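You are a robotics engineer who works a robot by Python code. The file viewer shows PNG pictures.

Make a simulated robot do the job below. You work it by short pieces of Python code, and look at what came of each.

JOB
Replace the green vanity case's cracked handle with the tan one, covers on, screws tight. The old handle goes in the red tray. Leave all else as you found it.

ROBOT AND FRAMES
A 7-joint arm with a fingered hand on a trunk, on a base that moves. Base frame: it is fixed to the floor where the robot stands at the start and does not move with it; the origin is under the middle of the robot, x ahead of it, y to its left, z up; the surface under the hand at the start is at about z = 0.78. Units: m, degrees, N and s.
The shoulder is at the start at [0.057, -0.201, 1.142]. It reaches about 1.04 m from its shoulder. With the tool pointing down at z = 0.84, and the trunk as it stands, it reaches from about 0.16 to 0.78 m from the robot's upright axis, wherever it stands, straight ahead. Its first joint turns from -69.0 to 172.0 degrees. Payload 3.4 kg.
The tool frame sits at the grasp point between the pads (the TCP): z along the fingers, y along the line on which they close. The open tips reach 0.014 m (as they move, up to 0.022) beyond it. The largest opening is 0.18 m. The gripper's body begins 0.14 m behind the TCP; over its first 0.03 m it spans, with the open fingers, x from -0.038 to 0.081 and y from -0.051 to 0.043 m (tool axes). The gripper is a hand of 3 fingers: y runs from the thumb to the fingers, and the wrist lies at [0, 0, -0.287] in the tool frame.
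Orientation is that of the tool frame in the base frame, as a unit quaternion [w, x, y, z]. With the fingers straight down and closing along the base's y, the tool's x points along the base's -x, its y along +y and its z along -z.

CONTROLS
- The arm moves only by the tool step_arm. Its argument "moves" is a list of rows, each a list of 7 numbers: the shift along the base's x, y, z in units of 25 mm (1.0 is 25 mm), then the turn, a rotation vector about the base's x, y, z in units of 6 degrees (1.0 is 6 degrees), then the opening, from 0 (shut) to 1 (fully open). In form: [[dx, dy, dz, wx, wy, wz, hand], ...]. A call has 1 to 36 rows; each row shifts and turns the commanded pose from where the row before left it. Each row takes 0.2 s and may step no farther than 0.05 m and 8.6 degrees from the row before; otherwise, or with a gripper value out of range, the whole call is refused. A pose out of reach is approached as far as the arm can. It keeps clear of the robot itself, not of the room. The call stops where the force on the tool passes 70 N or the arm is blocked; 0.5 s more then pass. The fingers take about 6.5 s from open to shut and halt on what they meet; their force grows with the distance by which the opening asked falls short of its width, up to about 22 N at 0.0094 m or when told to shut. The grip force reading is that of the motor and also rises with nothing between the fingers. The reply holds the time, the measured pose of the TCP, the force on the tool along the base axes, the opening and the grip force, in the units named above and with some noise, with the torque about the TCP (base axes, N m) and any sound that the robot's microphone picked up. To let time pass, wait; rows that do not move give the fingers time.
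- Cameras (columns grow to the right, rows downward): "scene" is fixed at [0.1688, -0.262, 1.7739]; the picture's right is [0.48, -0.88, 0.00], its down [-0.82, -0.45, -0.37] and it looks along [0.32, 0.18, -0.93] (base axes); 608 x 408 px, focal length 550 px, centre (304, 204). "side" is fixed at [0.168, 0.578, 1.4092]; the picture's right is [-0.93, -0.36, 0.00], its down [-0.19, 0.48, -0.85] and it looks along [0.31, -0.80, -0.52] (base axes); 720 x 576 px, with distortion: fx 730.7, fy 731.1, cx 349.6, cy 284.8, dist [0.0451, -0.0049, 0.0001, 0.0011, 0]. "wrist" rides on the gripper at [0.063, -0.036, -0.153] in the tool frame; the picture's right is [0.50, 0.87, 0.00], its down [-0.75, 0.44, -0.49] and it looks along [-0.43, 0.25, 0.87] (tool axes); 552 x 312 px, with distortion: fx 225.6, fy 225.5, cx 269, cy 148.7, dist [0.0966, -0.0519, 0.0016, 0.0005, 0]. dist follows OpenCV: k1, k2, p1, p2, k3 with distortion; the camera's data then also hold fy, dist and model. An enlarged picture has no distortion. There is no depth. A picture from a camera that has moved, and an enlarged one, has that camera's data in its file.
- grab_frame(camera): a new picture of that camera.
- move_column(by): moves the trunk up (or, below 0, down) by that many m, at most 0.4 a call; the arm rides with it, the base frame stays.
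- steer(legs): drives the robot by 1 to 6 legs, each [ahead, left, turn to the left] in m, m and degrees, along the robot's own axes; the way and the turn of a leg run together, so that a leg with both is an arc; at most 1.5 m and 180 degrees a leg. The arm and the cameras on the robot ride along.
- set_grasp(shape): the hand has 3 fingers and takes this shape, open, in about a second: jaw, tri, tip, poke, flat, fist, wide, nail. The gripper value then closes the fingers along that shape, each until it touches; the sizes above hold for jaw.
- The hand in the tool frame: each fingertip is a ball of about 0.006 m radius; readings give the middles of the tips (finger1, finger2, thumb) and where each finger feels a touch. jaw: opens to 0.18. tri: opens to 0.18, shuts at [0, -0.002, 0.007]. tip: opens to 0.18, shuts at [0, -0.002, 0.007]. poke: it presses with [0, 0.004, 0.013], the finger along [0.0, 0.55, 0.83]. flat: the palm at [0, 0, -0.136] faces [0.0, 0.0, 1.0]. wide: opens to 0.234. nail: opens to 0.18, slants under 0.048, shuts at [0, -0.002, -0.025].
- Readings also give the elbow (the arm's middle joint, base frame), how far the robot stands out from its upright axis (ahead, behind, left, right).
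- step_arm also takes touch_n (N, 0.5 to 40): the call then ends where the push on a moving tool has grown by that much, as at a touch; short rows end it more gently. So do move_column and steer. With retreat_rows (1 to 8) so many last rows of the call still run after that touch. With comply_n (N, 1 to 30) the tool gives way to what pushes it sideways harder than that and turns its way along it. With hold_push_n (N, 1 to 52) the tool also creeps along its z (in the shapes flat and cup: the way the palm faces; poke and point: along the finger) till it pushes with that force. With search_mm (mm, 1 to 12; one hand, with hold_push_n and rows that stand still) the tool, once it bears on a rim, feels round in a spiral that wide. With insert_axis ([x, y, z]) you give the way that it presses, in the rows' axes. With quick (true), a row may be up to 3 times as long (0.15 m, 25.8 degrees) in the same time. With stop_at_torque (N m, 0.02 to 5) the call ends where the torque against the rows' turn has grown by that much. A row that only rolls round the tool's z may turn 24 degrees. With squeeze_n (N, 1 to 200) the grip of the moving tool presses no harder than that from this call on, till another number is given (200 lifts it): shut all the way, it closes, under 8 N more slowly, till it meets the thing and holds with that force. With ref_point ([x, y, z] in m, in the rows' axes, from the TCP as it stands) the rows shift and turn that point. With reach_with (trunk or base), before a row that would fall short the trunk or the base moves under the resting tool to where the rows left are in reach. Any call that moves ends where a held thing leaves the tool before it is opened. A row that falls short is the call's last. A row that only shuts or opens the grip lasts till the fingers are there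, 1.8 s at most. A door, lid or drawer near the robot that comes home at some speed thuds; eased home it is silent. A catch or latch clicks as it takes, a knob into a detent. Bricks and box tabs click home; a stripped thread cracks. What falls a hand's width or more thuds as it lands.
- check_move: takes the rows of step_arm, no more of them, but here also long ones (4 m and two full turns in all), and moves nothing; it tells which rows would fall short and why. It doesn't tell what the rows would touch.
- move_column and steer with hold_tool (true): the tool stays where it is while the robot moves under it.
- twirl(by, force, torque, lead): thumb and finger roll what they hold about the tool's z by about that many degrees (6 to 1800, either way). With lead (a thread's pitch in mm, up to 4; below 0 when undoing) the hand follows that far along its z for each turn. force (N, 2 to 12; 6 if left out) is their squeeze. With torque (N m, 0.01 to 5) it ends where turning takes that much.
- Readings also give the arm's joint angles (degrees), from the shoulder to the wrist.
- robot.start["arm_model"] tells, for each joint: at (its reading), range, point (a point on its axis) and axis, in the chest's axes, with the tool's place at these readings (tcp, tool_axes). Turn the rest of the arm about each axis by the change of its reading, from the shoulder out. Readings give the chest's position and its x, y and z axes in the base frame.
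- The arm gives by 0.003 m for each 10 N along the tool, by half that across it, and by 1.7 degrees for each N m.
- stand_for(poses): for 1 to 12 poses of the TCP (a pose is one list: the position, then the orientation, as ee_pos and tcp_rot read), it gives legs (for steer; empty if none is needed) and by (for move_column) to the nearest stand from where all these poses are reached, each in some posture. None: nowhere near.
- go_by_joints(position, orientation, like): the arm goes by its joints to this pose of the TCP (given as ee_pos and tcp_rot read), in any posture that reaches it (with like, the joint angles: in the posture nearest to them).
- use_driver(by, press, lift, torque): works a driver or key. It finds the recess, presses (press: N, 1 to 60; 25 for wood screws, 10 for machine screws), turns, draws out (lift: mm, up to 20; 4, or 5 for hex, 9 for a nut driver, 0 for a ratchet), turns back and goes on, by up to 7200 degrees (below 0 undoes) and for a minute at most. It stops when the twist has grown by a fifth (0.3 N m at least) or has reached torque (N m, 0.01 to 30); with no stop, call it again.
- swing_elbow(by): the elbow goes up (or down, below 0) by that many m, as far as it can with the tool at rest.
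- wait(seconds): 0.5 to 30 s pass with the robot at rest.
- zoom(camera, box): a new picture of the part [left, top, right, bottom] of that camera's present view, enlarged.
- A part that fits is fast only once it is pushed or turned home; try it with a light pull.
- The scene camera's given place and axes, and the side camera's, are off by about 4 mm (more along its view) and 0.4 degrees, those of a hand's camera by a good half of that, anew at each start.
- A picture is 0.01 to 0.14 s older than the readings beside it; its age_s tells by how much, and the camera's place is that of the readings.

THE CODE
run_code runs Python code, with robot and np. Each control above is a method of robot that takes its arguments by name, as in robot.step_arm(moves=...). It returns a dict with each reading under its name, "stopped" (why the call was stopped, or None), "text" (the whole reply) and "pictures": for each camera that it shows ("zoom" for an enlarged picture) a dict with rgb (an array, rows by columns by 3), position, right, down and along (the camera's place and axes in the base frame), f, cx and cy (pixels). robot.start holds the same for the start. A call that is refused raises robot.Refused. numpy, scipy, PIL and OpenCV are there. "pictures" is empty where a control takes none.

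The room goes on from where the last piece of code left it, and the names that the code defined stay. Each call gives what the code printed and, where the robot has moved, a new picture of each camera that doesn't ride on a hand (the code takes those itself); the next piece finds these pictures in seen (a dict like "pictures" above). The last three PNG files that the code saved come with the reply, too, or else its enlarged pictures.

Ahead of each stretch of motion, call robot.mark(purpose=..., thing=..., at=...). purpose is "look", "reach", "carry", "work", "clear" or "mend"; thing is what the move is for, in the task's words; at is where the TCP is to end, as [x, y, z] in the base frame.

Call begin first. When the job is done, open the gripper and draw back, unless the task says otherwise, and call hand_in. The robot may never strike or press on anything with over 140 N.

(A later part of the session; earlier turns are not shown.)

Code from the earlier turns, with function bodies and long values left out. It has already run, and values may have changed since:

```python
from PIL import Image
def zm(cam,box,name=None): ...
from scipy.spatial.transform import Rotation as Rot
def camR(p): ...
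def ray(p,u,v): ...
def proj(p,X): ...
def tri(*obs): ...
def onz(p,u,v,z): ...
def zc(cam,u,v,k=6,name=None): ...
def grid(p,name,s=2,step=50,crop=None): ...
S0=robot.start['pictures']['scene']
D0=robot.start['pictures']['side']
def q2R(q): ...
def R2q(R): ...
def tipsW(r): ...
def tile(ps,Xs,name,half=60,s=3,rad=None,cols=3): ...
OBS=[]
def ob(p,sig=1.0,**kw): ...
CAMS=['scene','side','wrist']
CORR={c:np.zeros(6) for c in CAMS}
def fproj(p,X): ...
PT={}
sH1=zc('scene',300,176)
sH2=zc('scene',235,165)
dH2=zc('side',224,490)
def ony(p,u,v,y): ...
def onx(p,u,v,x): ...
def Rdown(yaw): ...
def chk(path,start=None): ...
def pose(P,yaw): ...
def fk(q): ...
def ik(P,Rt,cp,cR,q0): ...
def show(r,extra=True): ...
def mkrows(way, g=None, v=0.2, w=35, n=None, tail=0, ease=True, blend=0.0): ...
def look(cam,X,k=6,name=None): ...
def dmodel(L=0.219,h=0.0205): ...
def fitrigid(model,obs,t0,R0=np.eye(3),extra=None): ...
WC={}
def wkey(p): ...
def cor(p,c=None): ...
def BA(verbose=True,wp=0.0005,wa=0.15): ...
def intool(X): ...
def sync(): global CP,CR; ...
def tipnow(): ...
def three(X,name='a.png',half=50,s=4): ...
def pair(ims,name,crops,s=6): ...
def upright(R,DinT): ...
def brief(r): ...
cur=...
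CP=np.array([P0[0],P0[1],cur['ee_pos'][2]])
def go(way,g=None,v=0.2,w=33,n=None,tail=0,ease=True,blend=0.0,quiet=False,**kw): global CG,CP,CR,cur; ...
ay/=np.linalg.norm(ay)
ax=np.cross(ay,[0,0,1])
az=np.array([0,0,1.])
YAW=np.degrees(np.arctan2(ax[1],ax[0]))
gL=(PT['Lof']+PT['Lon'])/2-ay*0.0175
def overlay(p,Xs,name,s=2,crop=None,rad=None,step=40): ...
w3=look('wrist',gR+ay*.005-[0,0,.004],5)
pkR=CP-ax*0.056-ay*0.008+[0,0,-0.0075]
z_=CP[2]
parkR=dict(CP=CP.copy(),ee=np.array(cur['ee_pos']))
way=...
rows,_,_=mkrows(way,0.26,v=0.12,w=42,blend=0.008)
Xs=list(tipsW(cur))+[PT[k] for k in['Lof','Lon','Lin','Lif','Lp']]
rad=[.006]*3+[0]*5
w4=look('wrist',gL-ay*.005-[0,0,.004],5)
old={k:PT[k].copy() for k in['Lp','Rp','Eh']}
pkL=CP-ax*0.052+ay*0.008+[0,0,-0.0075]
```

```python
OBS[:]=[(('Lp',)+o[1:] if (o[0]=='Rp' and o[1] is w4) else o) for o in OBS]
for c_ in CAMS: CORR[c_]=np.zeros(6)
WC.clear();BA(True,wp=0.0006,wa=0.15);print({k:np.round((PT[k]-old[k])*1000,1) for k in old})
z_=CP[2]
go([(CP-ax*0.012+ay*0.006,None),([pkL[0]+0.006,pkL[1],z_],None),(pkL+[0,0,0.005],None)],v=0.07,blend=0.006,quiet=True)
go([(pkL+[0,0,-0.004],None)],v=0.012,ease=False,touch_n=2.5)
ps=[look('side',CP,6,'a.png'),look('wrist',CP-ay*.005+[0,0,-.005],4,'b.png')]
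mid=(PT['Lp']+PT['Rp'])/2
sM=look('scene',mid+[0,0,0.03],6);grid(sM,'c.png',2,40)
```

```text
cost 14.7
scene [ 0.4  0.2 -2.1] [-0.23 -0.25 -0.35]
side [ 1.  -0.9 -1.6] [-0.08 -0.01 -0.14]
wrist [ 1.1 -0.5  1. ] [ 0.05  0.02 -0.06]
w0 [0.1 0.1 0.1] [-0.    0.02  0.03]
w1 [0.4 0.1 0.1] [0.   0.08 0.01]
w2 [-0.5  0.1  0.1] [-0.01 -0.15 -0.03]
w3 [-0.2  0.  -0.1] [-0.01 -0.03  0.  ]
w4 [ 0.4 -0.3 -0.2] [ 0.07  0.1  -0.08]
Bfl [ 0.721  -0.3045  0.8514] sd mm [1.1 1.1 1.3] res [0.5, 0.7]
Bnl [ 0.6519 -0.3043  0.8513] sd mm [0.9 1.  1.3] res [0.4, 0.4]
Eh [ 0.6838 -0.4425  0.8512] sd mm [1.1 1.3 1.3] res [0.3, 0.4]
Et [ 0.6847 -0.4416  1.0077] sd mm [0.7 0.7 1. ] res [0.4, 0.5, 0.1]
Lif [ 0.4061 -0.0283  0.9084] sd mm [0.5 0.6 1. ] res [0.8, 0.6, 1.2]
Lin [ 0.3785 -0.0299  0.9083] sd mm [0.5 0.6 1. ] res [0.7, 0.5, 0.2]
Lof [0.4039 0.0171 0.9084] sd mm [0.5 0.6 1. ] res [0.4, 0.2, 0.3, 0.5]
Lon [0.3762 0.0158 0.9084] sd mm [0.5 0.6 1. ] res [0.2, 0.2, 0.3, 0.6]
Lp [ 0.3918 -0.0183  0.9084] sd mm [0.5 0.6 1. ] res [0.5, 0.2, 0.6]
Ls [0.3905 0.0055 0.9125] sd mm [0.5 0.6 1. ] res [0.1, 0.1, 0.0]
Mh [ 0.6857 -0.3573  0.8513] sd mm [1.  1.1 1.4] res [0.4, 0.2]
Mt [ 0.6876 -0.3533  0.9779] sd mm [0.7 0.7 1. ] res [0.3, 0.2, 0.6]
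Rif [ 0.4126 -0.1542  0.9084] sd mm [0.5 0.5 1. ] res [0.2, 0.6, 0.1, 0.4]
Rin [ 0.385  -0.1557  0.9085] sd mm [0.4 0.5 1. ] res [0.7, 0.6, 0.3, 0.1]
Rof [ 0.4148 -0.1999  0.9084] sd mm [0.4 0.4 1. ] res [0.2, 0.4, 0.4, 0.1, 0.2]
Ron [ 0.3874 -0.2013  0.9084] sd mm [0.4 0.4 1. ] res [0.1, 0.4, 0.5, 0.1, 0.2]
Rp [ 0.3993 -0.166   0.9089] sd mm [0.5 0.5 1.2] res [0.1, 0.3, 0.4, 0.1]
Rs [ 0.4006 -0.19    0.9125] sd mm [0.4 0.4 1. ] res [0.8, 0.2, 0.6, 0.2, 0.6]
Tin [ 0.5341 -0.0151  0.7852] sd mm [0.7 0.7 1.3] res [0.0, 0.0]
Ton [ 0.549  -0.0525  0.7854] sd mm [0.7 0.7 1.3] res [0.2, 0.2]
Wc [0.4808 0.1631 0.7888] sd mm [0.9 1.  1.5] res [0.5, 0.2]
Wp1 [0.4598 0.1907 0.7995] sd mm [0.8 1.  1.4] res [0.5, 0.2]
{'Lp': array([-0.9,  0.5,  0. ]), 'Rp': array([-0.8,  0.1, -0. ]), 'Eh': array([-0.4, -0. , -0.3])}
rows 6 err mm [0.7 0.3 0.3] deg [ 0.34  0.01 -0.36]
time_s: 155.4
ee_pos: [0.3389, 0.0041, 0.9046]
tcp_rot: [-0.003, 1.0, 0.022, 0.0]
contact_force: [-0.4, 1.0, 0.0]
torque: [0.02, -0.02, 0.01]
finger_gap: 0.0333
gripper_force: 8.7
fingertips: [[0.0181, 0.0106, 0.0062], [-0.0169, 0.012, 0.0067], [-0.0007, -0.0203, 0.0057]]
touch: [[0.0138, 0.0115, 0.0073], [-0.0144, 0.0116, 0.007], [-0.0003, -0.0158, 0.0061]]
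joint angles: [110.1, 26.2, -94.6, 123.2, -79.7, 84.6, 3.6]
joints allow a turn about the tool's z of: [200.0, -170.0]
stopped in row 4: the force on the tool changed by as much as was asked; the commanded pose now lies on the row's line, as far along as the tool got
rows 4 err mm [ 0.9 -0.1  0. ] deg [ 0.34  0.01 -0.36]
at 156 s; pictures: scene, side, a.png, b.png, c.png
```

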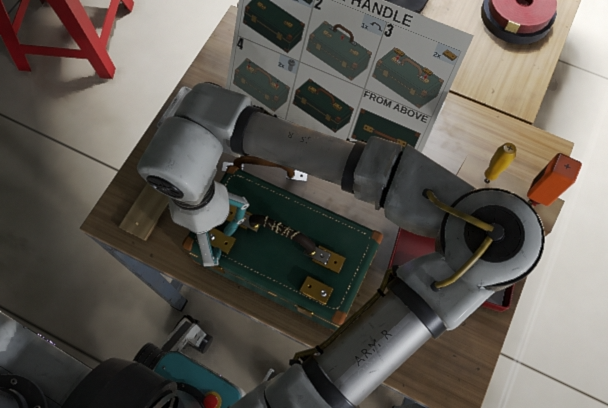

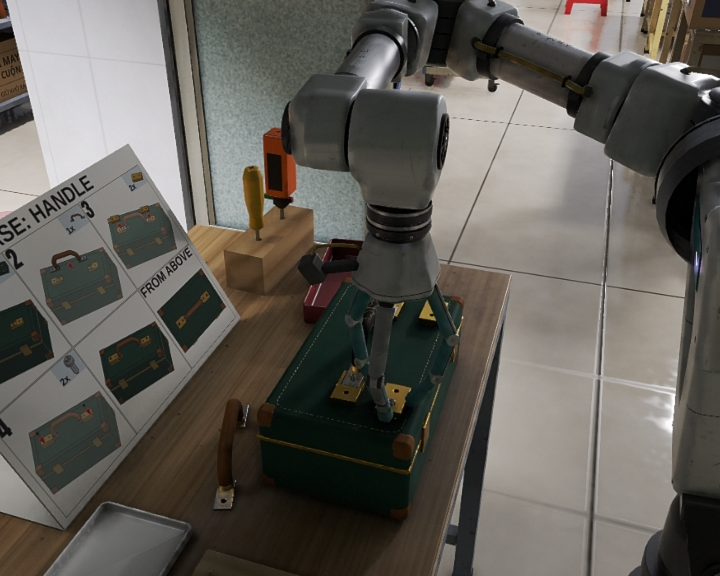

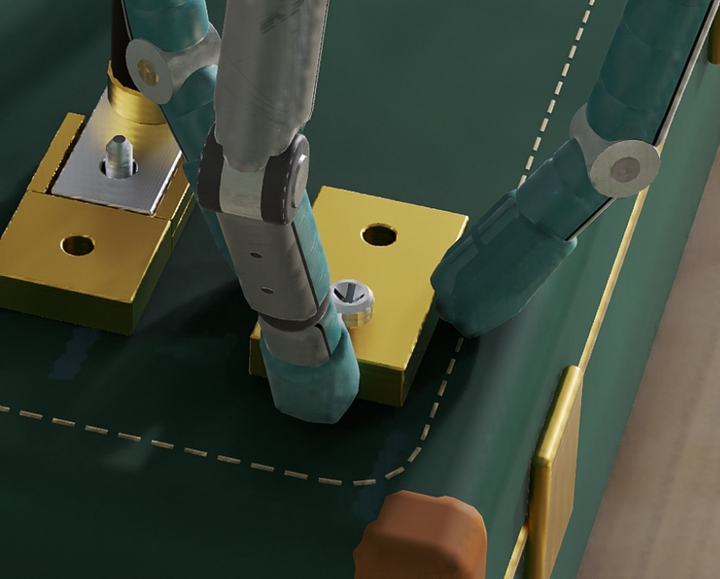

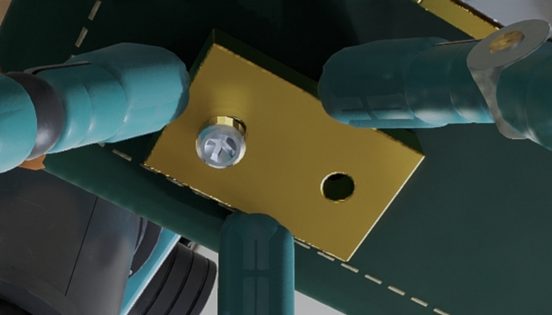

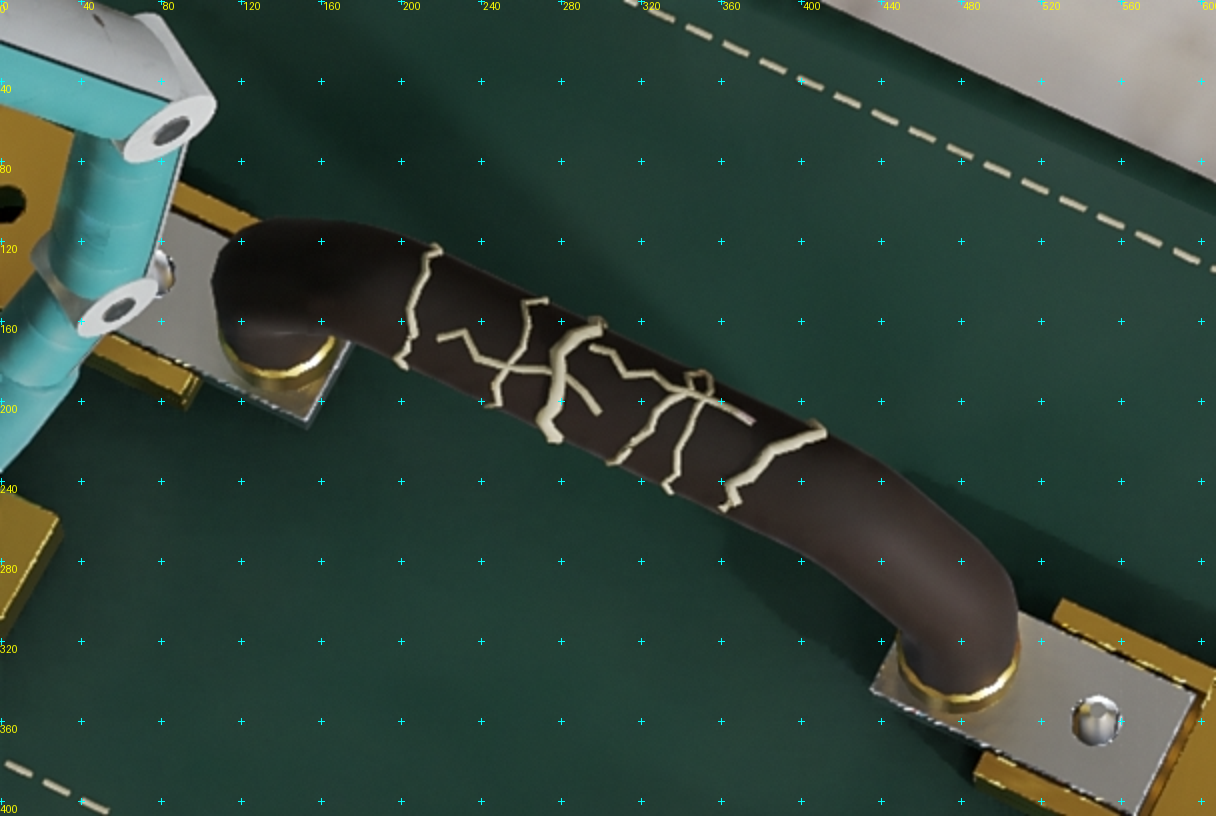

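```python
parkL=dict(CP=CP.copy(),ee=np.array(cur['ee_pos']))
def onplane(p,u,v,X,n):
    o,d=ray(p,u,v);return o+d*((X-o)@n)/(d@n)
c=cor(sM);m=onplane(c,306,199,mid,ax);print('bar axis',m,(m-mid)@ay)
for uv in [(320,175.5),(290,222.5),(240,138),(220,191)]:
    o,d=ray(c,*uv);n=np.cross(d,ay);n/=np.linalg.norm(n);print((m-o)@n)
print('crack',tri((c,216.5,168.5),(cor(look('side',mid,6)),0,0))[1] if False else '')
S1=cor(S0);D1=cor(D0)
tr=[tri((S1,404,218),(D1,304,304)),tri((S1,519,250),(D1,332,239)),tri((S1,507,311),(D1,392,243))];print(tr)
zr=np.mean([t[0][2] for t in tr])
cs=np.array([onz(S1,*uv,zr) for uv in [(403,218),(519,250),(507,311),(385,275)]]);print(cs,cs.mean(0))
dv=(cs[0]+cs[3]-cs[1]-cs[2])/2;print(np.linalg.norm(dv),np.degrees(np.arctan2(dv[1],dv[0])),np.linalg.norm(cs[0]-cs[3]))
zt=PT['Ton'][2]
hR=onz(cor(sH1),313,202,zt);hL=onz(cor(dH2),356.5,353.5,zt);print('holes',hR,hL,np.linalg.norm(hR-hL),np.degrees(np.arctan2(*(hL-hR)[[1,0]])))
```

```text
bar axis [ 0.3956 -0.0931  0.9428] -0.0009577248014996952
-0.007242075501331904
0.007464761370479221
-0.007193857813813703
0.007880240415740945
crack 
[(array([ 0.5592, -0.2541,  0.8174]), [0.0, 0.0]), (array([ 0.6019, -0.4625,  0.8178]), [0.0027, 0.0027]), (array([ 0.4939, -0.4841,  0.8176]), [0.0028, 0.0028])]
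[[ 0.5582 -0.2525  0.8176]
 [ 0.6049 -0.4623  0.8176]
 [ 0.491  -0.4843  0.8176]
 [ 0.445  -0.2711  0.8176]] [ 0.5248 -0.3675  0.8176]
0.21653954237374806 102.36730450698285 0.11469813130998009
holes [ 0.5539 -0.0391  0.7854] [0.4997 0.0981 0.7854] 0.14754665887069093 111.52459971343596
at 156 s; pictures: none, as the robot has not moved
```

```python
ay=PT['Lp']-PT['Rp'];ay[2]=0;ay/=np.linalg.norm(ay);ax=np.cross(ay,az);YAW=np.degrees(np.arctan2(ax[1],ax[0]));print(YAW)
gH=mid-ax*0.0035;gH[2]=0.9485
robot.mark(purpose='clear',thing='left cover',at=[float(x) for x in CP+[0,0,0.03]])
go([(CP,None)],g=0.28,n=1,quiet=True);print(cur['finger_gap'])
way=[(CP+[0,0,0.028],None),([0.342,-0.005,0.978],Rdown(YAW+155)),(gH+[-0.005,0.005,0.038],Rdown(YAW+95)),(gH+[0,0,0.022],Rdown(YAW+90)),(gH,None)]
robot.mark(purpose='reach',thing='cracked handle',at=[float(x) for x in gH])
go(way,v=0.11,w=42,blend=0.008,quiet=True)
go([(CP,None)],g=0.0,n=1,tail=2,squeeze_n=9)
look('side',gH,4,'a.png');wH0=look('wrist',gH-[0,0,.03],1.6,'b.png')
```

```text
2.9244004564826525
rows 1 err mm [ 0.3  0.  -0.2] deg [ 0.34  0.01 -0.47]
0.0513
rows 17 err mm [-0.4 -0.2 -1.3] deg [ 0.17 -0.16 -0.17]
time_s: 164.5
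ee_pos: [0.3918, -0.0923, 0.9469]
tcp_rot: [-0.002, 0.723, -0.69, 0.0]
contact_force: [0.7, 0.3, -0.6]
mean force: [-0.03, 0.1, -0.14]
torque: [0.02, 0.0, -0.04]
finger_gap: 0.0181
gripper_force: 8.8
fingertips: [[0.0082, 0.0062, 0.0035], [-0.0023, 0.0052, 0.0056], [-0.0005, -0.0174, 0.0067]]
touch: [[0.0068, 0.0029, 0.0049], [-0.0006, 0.0022, 0.0053], [0.0, -0.0141, 0.0058]]
joint angles: [120.0, 43.3, -101.2, 121.7, -73.6, 85.5, 73.4]
joints allow a turn about the tool's z of: [100.0, -250.0]
rows 3 err mm [-0.3 -0.  -1.6] deg [ 0.17 -0.16 -0.25]
at 165 s; pictures: scene, side, a.png, b.png
```

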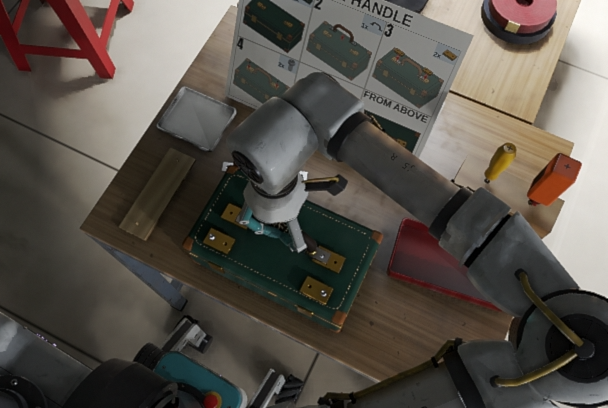

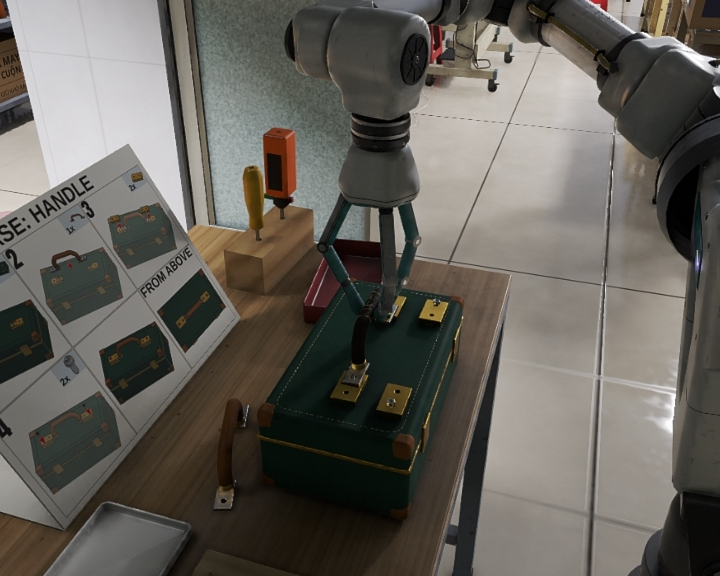

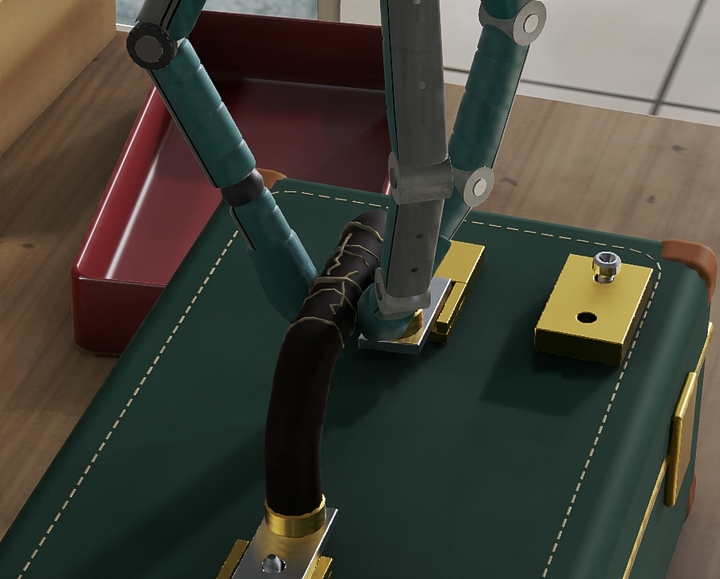

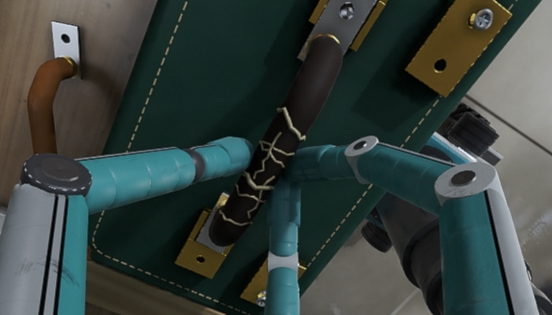

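```python
tc=np.array([0.5235,-0.3685,0])
pT=np.array([tc[0]-0.005,tc[1],0.838])
robot.mark(purpose='carry',thing='cracked handle to the red tray',at=[float(x) for x in pT])
go([(CP+[0,0,0.012],None)],v=0.025,ease=False,touch_n=5,quiet=True);print(cur['fingertips'],cur.get('touch'),cur['contact_force'])
look('side',gH,4,'a.png')
if not cur['stopped'] and cur['finger_gap']>0.012:
    go([(CP+[0,0,0.025],None),([0.50,-0.32,0.98],Rdown(101)),(pT+[0,0,0.10],Rdown(102.4)),(pT+[0,0,0.012],None)],v=0.16,blend=0.02)
look('side',pT,4,'b.png');look('wrist',pT-[0,0,.03],1.4,'c.png');
```

```text
rows 3 err mm [-0.4 -0.5 -1.8] deg [ 0.17 -0.16 -0.17]
[[0.0103, 0.0041, 0.0052], [-0.0007, 0.0046, 0.006], [0.0008, -0.0193, 0.0068]] [[0.0091, 0.0018, 0.005], [-0.0013, 0.0015, 0.0061], [0.0003, -0.0154, 0.0063]] [-0.4, 0.6, -0.6]
time_s: 169.8
ee_pos: [0.5169, -0.3691, 0.8493]
tcp_rot: [0.001, 0.777, -0.63, 0.003]
contact_force: [0.3, 0.4, -0.7]
torque: [0.0, 0.03, 0.03]
finger_gap: 0.0181
gripper_force: 9.2
fingertips: [[0.0103, 0.0041, 0.0052], [-0.0007, 0.0046, 0.006], [0.0008, -0.0193, 0.0068]]
touch: [[0.0089, -0.0002, 0.0048], [-0.0012, 0.0018, 0.0052], [-0.0005, -0.0148, 0.006]]
joint angles: [110.8, 70.1, -107.9, 98.0, -86.7, 84.5, 15.0]
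joints allow a turn about the tool's z of: [150.0, -180.0]
rows 17 err mm [-1.6 -0.6 -0.7] deg [-0.3  -0.2  -0.47]
at 170 s; pictures: scene, side, a.png, b.png, c.png
```

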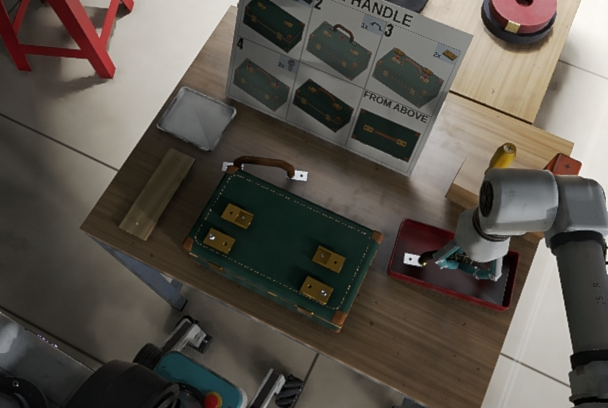

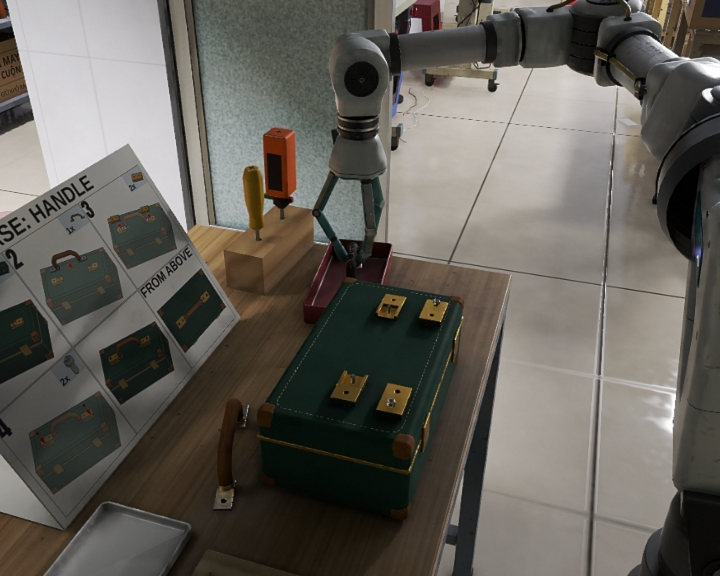

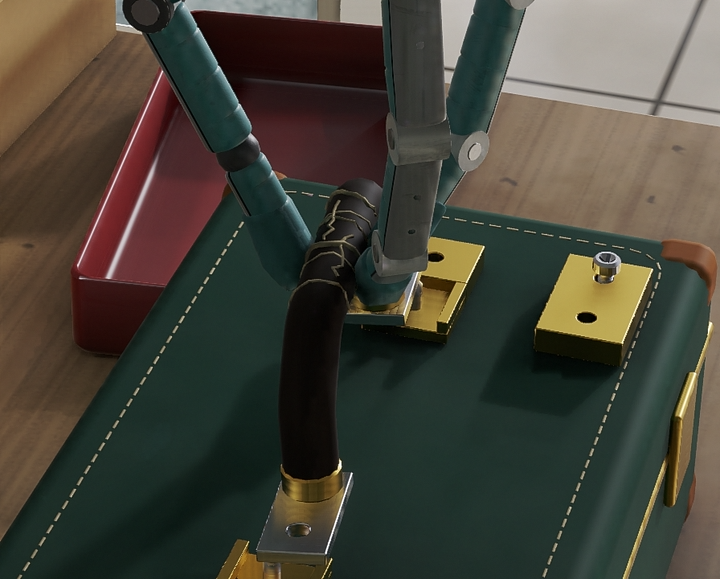

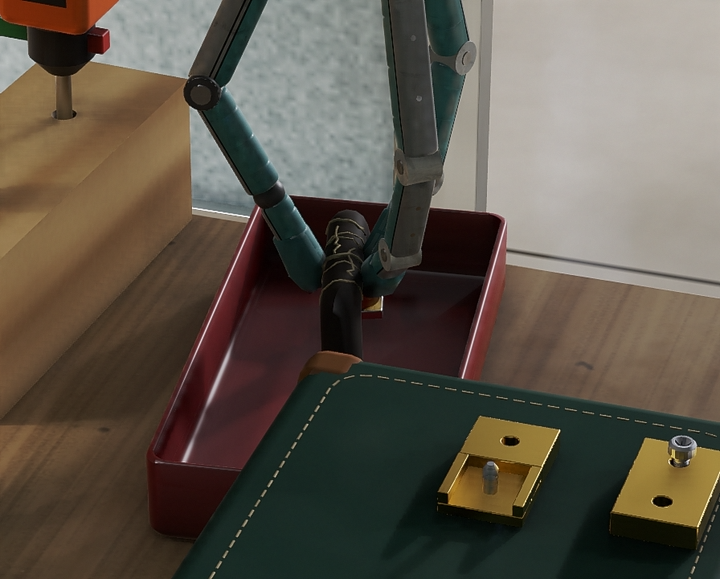

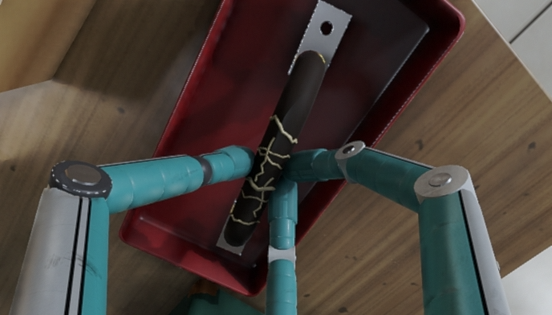

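```python
sLe=zc('scene',240,215);sRe=zc('scene',325,258);dLe=zc('side',352,378);dRe=zc('side',390,305)
go([(pT+[0,0,-0.012],None)],v=0.02,ease=False,touch_n=2.5,quiet=True)
if cur['stopped']:
    robot.mark(purpose='clear',thing='cracked handle',at=[float(x) for x in CP+[0,0,0.05]])
    go([(CP,None)],g=0.28,n=1,quiet=True)
    nm=(hR+hL)/2;ny=(hL-hR)/np.linalg.norm(hL-hR);nx=np.cross(ny,az);NY=np.degrees(np.arctan2(ny[1],ny[0]))
    gN=nm-nx*0.004;gN[2]=0.8358
    robot.mark(purpose='reach',thing='tan handle',at=[float(x) for x in gN])
    go([(CP+[0,0,0.05],None),([0.53,-0.30,0.945],None),([0.53,-0.03,0.945],Rdown(NY)),(gN+[0,0,0.075],None),(gN+[0,0,0.03],None)],v=0.18,blend=0.02)
    wN=look('wrist',gN-[0,0,.04],1.5,'c.png')
def tl(ps,crops,name,s=3):
    ims=[]
    for p,c in zip(ps,crops): grid(p,'t.png',s,20,c);ims.append(Image.open('t.png').copy())
    o_=Image.new('RGB',(sum(i.size[0] for i in ims),max(i.size[1] for i in ims)));x=0
    for im in ims: o_.paste(im,(x,0));x+=im.size[0]
    import os;os.remove('t.png');o_.save(name)
tl([sLe,sRe],[(180,120,390,300),(220,120,430,300)],'a.png')
tl([dLe,dRe],[(225,220,465,460),(240,210,470,400)],'b.png')
```

```text
time_s: 171.3
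ee_pos: [0.5188, -0.3695, 0.8355]
tcp_rot: [0.001, 0.777, -0.63, 0.003]
contact_force: [0.0, 0.4, -0.8]
torque: [0.01, 0.03, -0.03]
finger_gap: 0.0186
gripper_force: 9.5
fingertips: [[0.0103, 0.0041, 0.0052], [-0.0008, 0.0046, 0.0062], [0.0008, -0.0193, 0.0068]]
touch: [[0.0093, -0.0002, 0.0041], [-0.0013, 0.0013, 0.0044], [-0.0002, -0.015, 0.0056]]
joint angles: [109.3, 70.0, -108.0, 97.8, -87.3, 83.1, 15.0]
joints allow a turn about the tool's z of: [150.0, -180.0]
stopped in row 5: the force on the tool changed by as much as was asked; the commanded pose now lies on the row's line, as far along as the tool got
rows 6 err mm [ 0.3 -1.   0. ] deg [-0.3  -0.2  -0.47]
rows 1 err mm [-0.6 -1.1  0.5] deg [-0.3  -0.2  -0.47]
time_s: 177.1
ee_pos: [0.5229, 0.0273, 0.8657]
tcp_rot: [-0.002, 0.826, -0.564, 0.003]
contact_force: [-0.1, 0.9, -0.6]
torque: [0.0, 0.0, -0.01]
finger_gap: 0.0508
gripper_force: 0.0
fingertips: [[0.0265, 0.0163, 0.0073], [-0.0268, 0.0157, 0.007], [0.0001, -0.0323, 0.0071]]
joint angles: [108.1, 21.0, -102.9, 91.7, -80.4, 80.9, 47.5]
joints allow a turn about the tool's z of: [140.0, -220.0]
rows 19 err mm [-0.2 -0.8 -0.1] deg [-0.   -0.41 -0.18]
at 177 s; pictures: scene, side, c.png, a.png, b.png
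```

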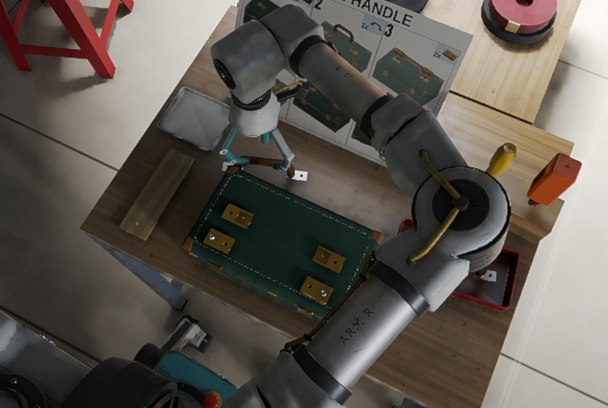

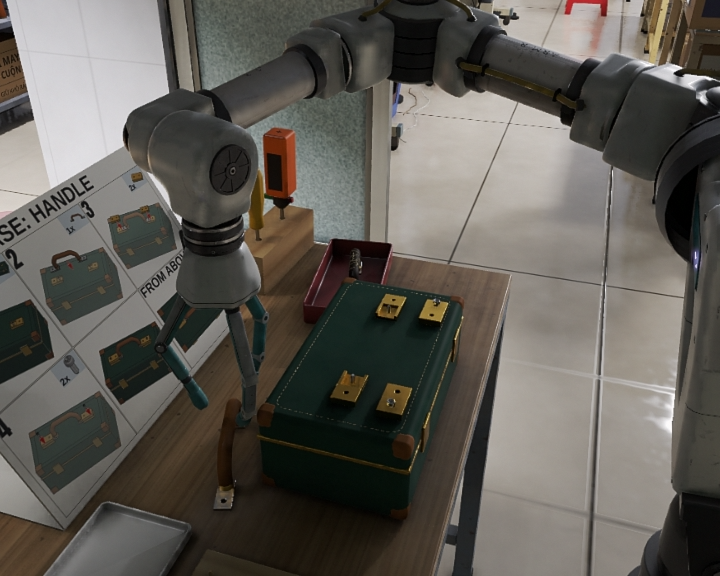

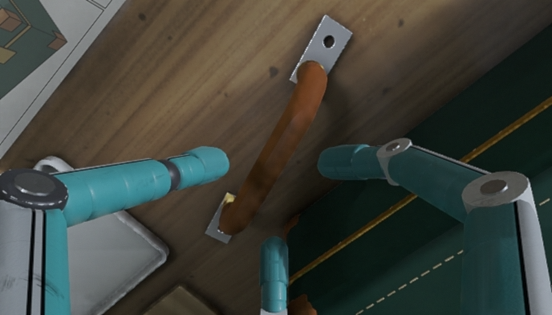

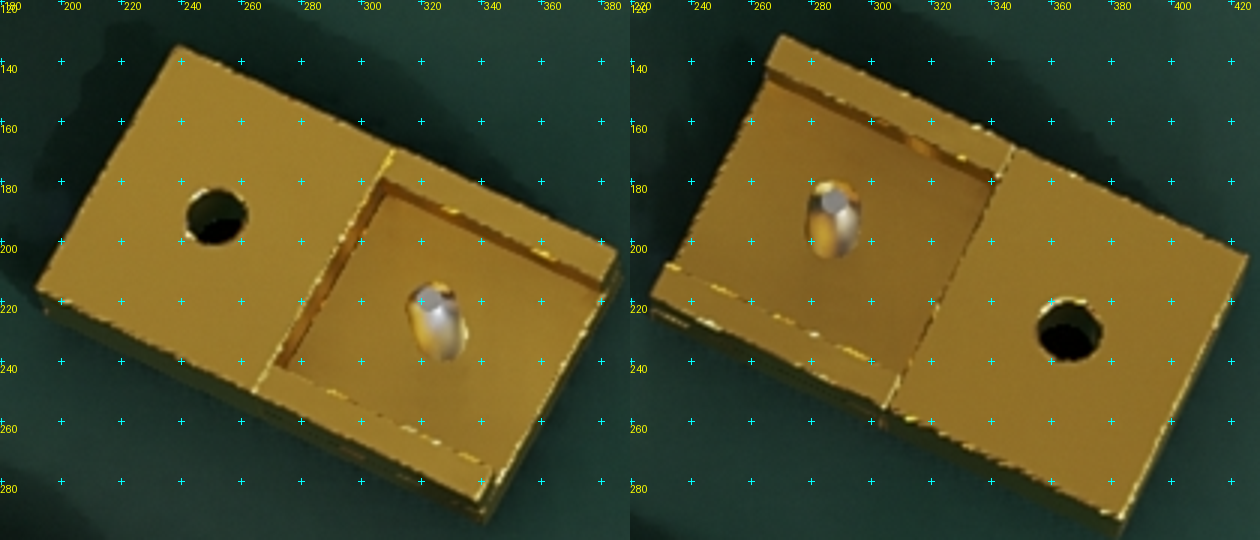

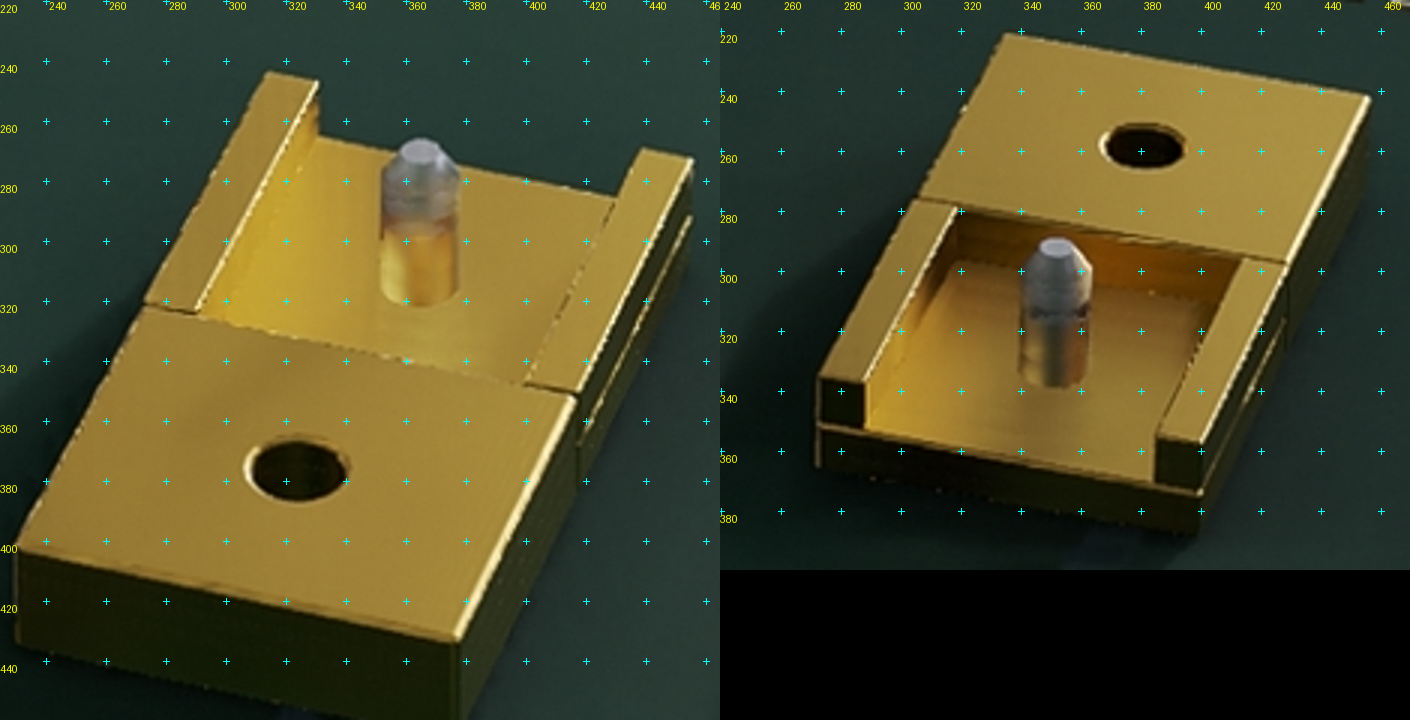

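```python
ob(sLe,Lpeg=(323,219),Lh=(251.5,191.5));ob(dLe,Lpeg=(364.5,270),Lh=(323.5,375.5))
ob(sRe,Rpeg=(287.5,186),Rh=(366,229.5));ob(dRe,Rpeg=(351.5,292),Rh=(380.5,258))
BA(False,wp=0.0006);print({k:PT[k] for k in['Lpeg','Lh','Rpeg','Rh','Lp','Rp','Ls','Rs']})
Rt=q2R(cur['tcp_rot']);d2=Rt@np.array([-.866,.5,0])
Xs=[np.array([gN[0],gN[1],0.888])+d2*r for r in(0.03,0.04,0.05,0.06,0.07)]
overlay(sH2,Xs,'a.png',3,(180,80,420,320),[.007]*5)
wN1=look('wrist',hR,6);wN1['grp']='w5';wN2=look('wrist',hL,6);wN2['grp']='w5'
overlay(wN1,[hR,PT['Ton'],PT['Tin']],'b.png',3,(150,40,400,290),step=20)
look('side',[0.49,0.05,0.89],4,'c.png');
```

```text
cost 14.8
{'Lpeg': array([ 0.3918, -0.0184,  0.9057]), 'Lh': array([0.3906, 0.0055, 0.8996]), 'Rpeg': array([ 0.3994, -0.1657,  0.9058]), 'Rh': array([ 0.4006, -0.1899,  0.8997]), 'Lp': array([ 0.3918, -0.0183,  0.9085]), 'Rp': array([ 0.3993, -0.166 ,  0.9089]), 'Ls': array([0.3905, 0.0055, 0.9125]), 'Rs': array([ 0.4006, -0.19  ,  0.9125])}
at 177 s; pictures: a.png, b.png, c.png
```

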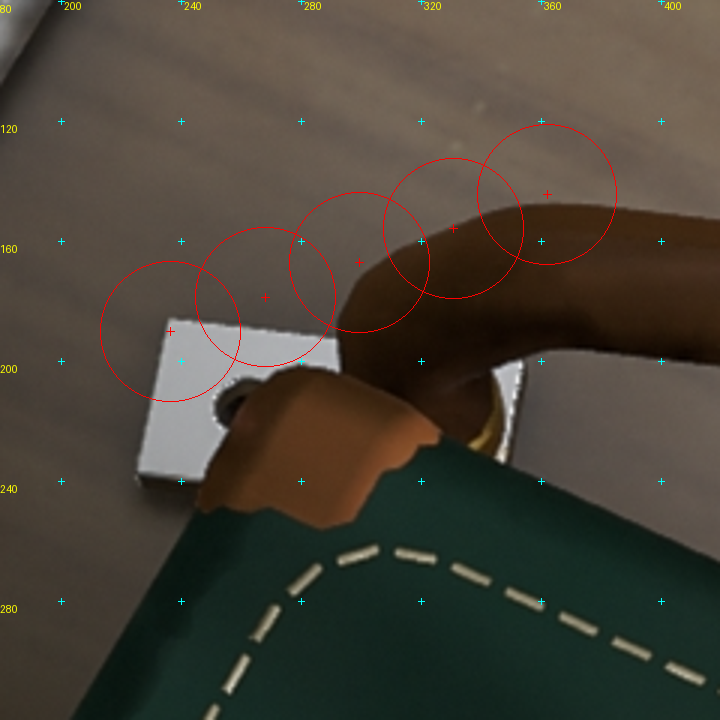

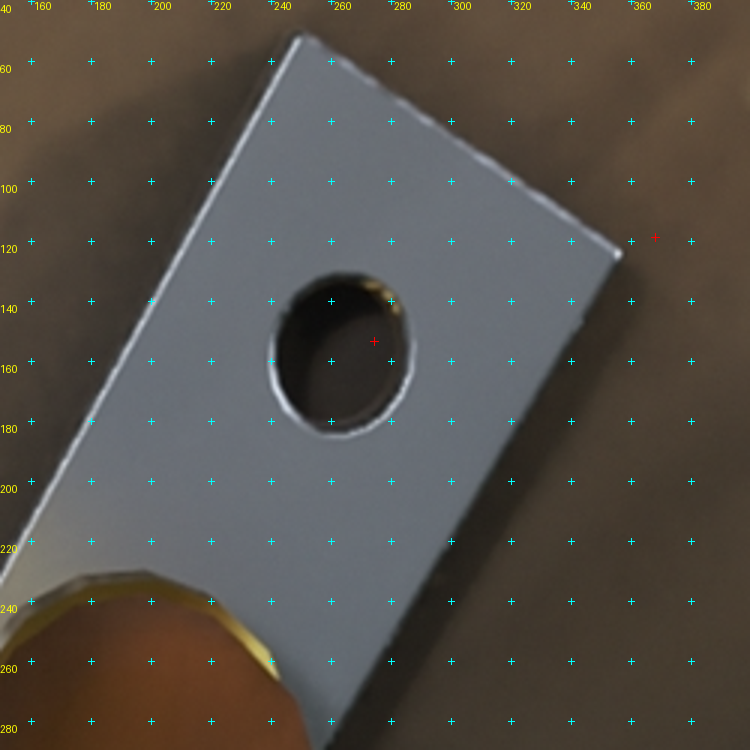

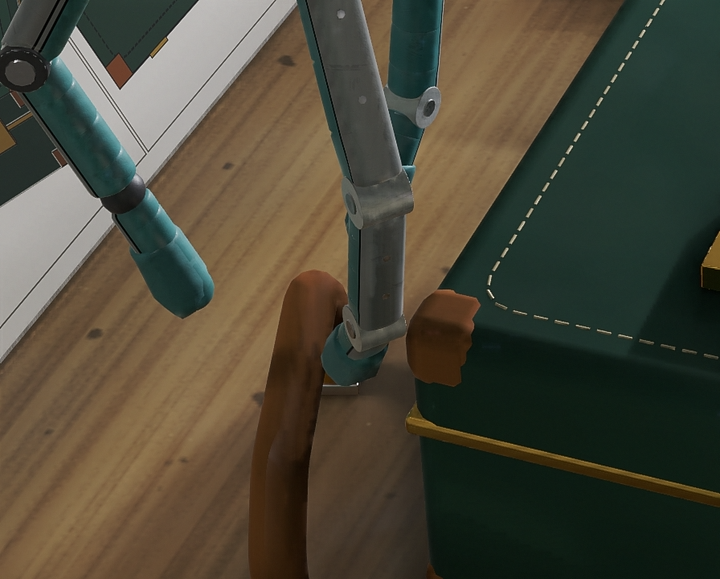

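```python
dN=onz(cor(wN1),264,158,hR[2])-hR;print(dN)
bar=nm+0.8*dN+[0,0,0.0433]
RN=Rot.from_rotvec(ny*np.radians(9)).as_matrix()@Rdown(NY)
gN=bar-RN@np.array([0,-0.004,0.0066])
robot.mark(purpose='reach',thing='tan handle',at=[float(x) for x in gN])
go([(gN+[0,0,0.016],RN),(gN,RN)],g=0.24,v=0.04,w=20)
look('wrist',bar-[0,0,.02],1.8,'a.png')
go([(CP,None)],g=0.014/0.18,n=1,tail=2,squeeze_n=12)
look('wrist',bar-[0,0,.02],1.8,'b.png');look('side',bar,4,'c.png');
```

```text
[0.0005 0.0016 0.    ]
time_s: 178.6
ee_pos: [0.5239, 0.0286, 0.8382]
tcp_rot: [0.064, 0.823, -0.562, -0.044]
contact_force: [0.5, 0.0, 0.4]
torque: [-0.01, 0.03, 0.0]
finger_gap: 0.0432
gripper_force: 0.0
fingertips: [[0.0247, 0.0142, 0.0067], [-0.0237, 0.014, 0.0074], [0.0001, -0.0281, 0.0075]]
joint angles: [103.9, 16.5, -104.2, 81.4, -75.9, 85.6, 41.3]
joints allow a turn about the tool's z of: [150.0, -210.0]
rows 6 err mm [-0.6 -1.1  2.4] deg [ 0.06 -0.07 -0.18]
time_s: 180.0
ee_pos: [0.5244, 0.0287, 0.8384]
tcp_rot: [0.064, 0.823, -0.562, -0.044]
contact_force: [-0.9, -0.8, 2.0]
mean force: [-0.1, -0.23, 0.58]
torque: [0.0, 0.07, 0.02]
finger_gap: 0.02
gripper_force: 12.2
fingertips: [[0.0056, 0.0071, 0.0035], [-0.0042, 0.007, 0.0045], [0.0005, -0.0143, 0.0061]]
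touch: [[0.0041, 0.0045, 0.0079], [-0.003, 0.0052, 0.0083], [0.0004, -0.0123, 0.0069]]
joint angles: [103.9, 16.4, -104.2, 81.3, -75.9, 85.7, 41.2]
joints allow a turn about the tool's z of: [150.0, -210.0]
rows 3 err mm [-0.1 -1.   2.6] deg [ 0.06 -0.07 -0.18]
at 180 s; pictures: scene, side, a.png, b.png, c.png
```

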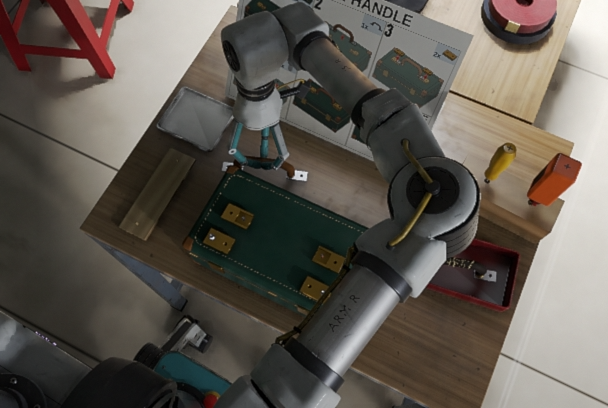

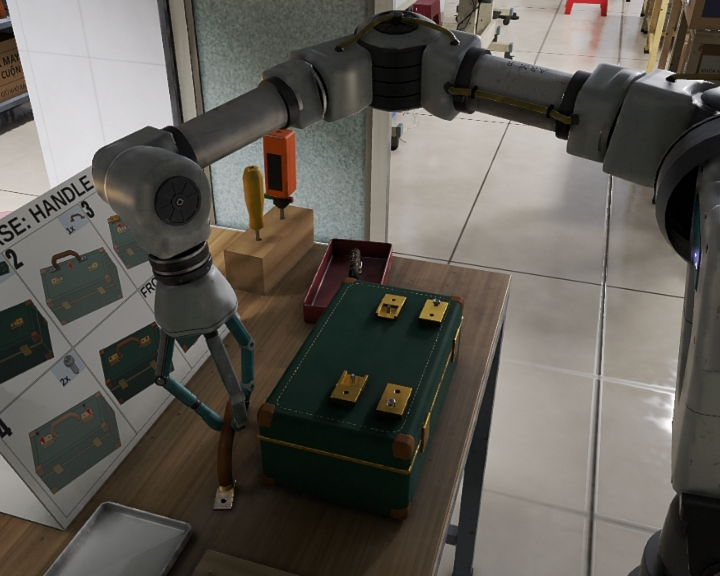

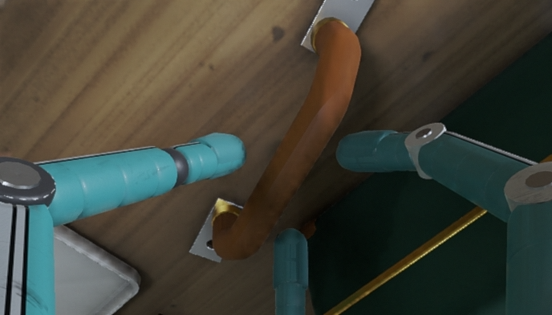

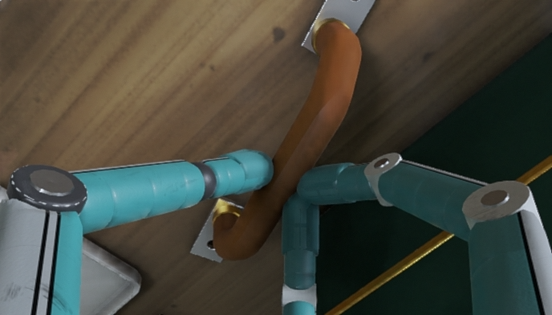

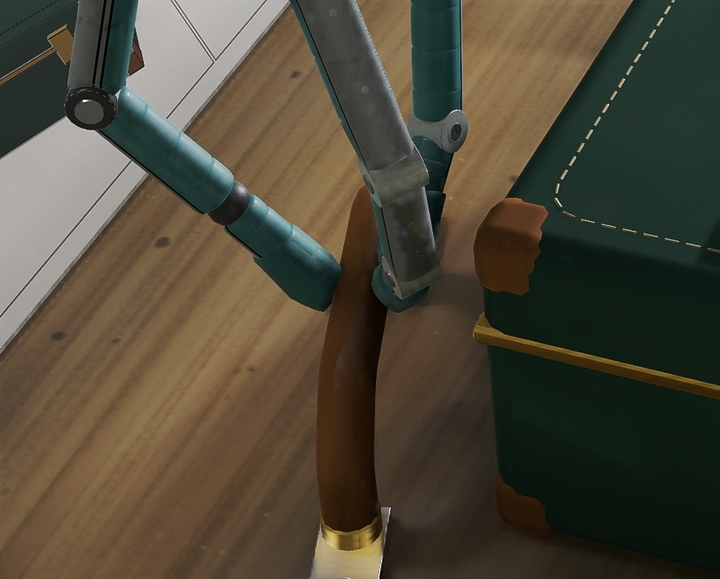

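```python
pegm=(PT['Lpeg']+PT['Rpeg'])/2
RH=Rot.from_euler('z',YAW+90-NY,degrees=True).as_matrix()@RN
holeT=[intool(hR+dN),intool(hL+dN)];hmT=(holeT[0]+holeT[1])/2
PH=pegm+[0,0,0.0035+0.008]-RH@hmT
robot.mark(purpose='carry',thing='tan handle onto the pegs of the case',at=[float(x) for x in PH-[0,0,0.018]])
go([(CP+[0,0,0.012],None)],v=0.04,quiet=True);print(cur['fingertips'],cur.get('touch'),cur['finger_gap'],cur['contact_force'])
look('wrist',bar-[0,0,.01],1.8,'b.png');look('side',bar-[0,0,.02],4,'c.png');
```

```text
rows 2 err mm [-0.2  0.4  0.2] deg [ 0.06 -0.07 -0.18]
[[0.0056, 0.0071, 0.0035], [-0.0042, 0.0075, 0.0048], [0.0005, -0.0143, 0.0061]] [[0.003, 0.0052, 0.0079], [-0.0028, 0.0054, 0.009], [-0.0001, -0.0118, 0.0067]] 0.0198 [-0.5, 0.4, 0.6]
at 181 s; pictures: scene, side, b.png, c.png
```

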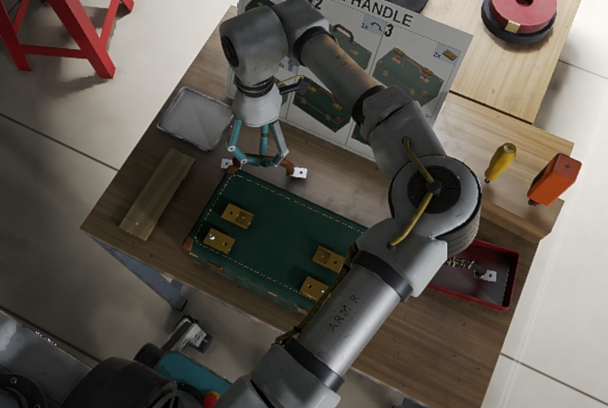

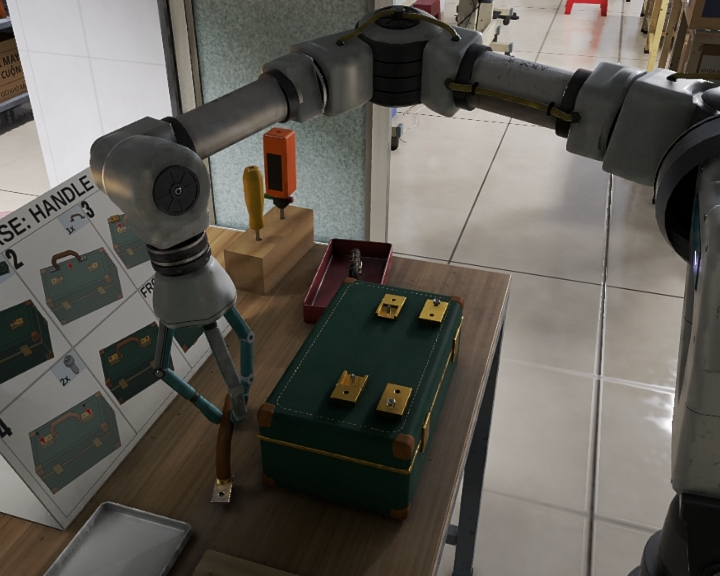

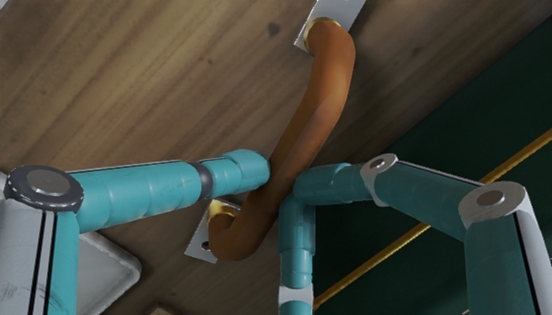

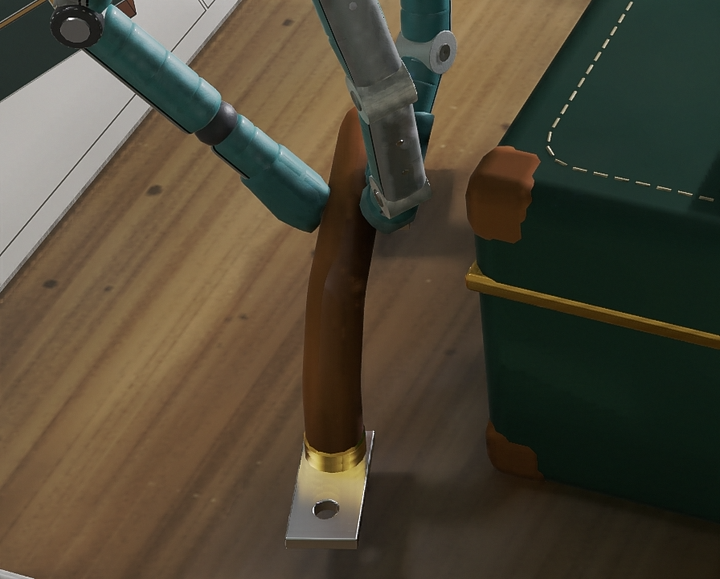

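```python
PH=pegm+[0,0,0.0035+0.011]-RH@hmT
go([([CP[0]+0.003,CP[1],0.985],None),([0.47,-0.015,0.995],Rot.from_euler('z',-9,degrees=True).as_matrix()@RN),(PH+[0.008,0.008,0.018],RH),(PH,RH)],v=0.11,blend=0.015,tail=1)
hp=[np.array(cur['ee_pos'])+q2R(cur['tcp_rot'])@h for h in holeT];print(hp)
def six(hp,half=70,s=3):
    out=[]
    for X,nm_ in zip(hp,['a.png','b.png']): out.append(three(X,nm_,half,s))
    return out
pp=six(hp)
```

```text
time_s: 185.3
ee_pos: [0.3913, -0.094, 0.9749]
tcp_rot: [0.059, 0.721, -0.688, -0.053]
contact_force: [0.1, -0.9, -0.6]
torque: [0.0, -0.02, -0.02]
finger_gap: 0.0183
gripper_force: 9.6
fingertips: [[0.0054, 0.0061, 0.0053], [-0.0039, 0.0061, 0.0037], [-0.0002, -0.0152, 0.0057]]
touch: [[0.0033, 0.0035, 0.0076], [-0.0034, 0.004, 0.0084], [0.0, -0.0117, 0.0078]]
joint angles: [117.8, 41.5, -98.8, 113.4, -65.7, 92.4, 67.8]
joints allow a turn about the tool's z of: [120.0, -240.0]
rows 20 err mm [-0.9 -0.6  1.7] deg [-0.28  0.08 -0.22]
[array([ 0.3983, -0.1666,  0.9223]), array([ 0.3909, -0.0193,  0.9215])]
at 185 s; pictures: scene, side, a.png, b.png
```

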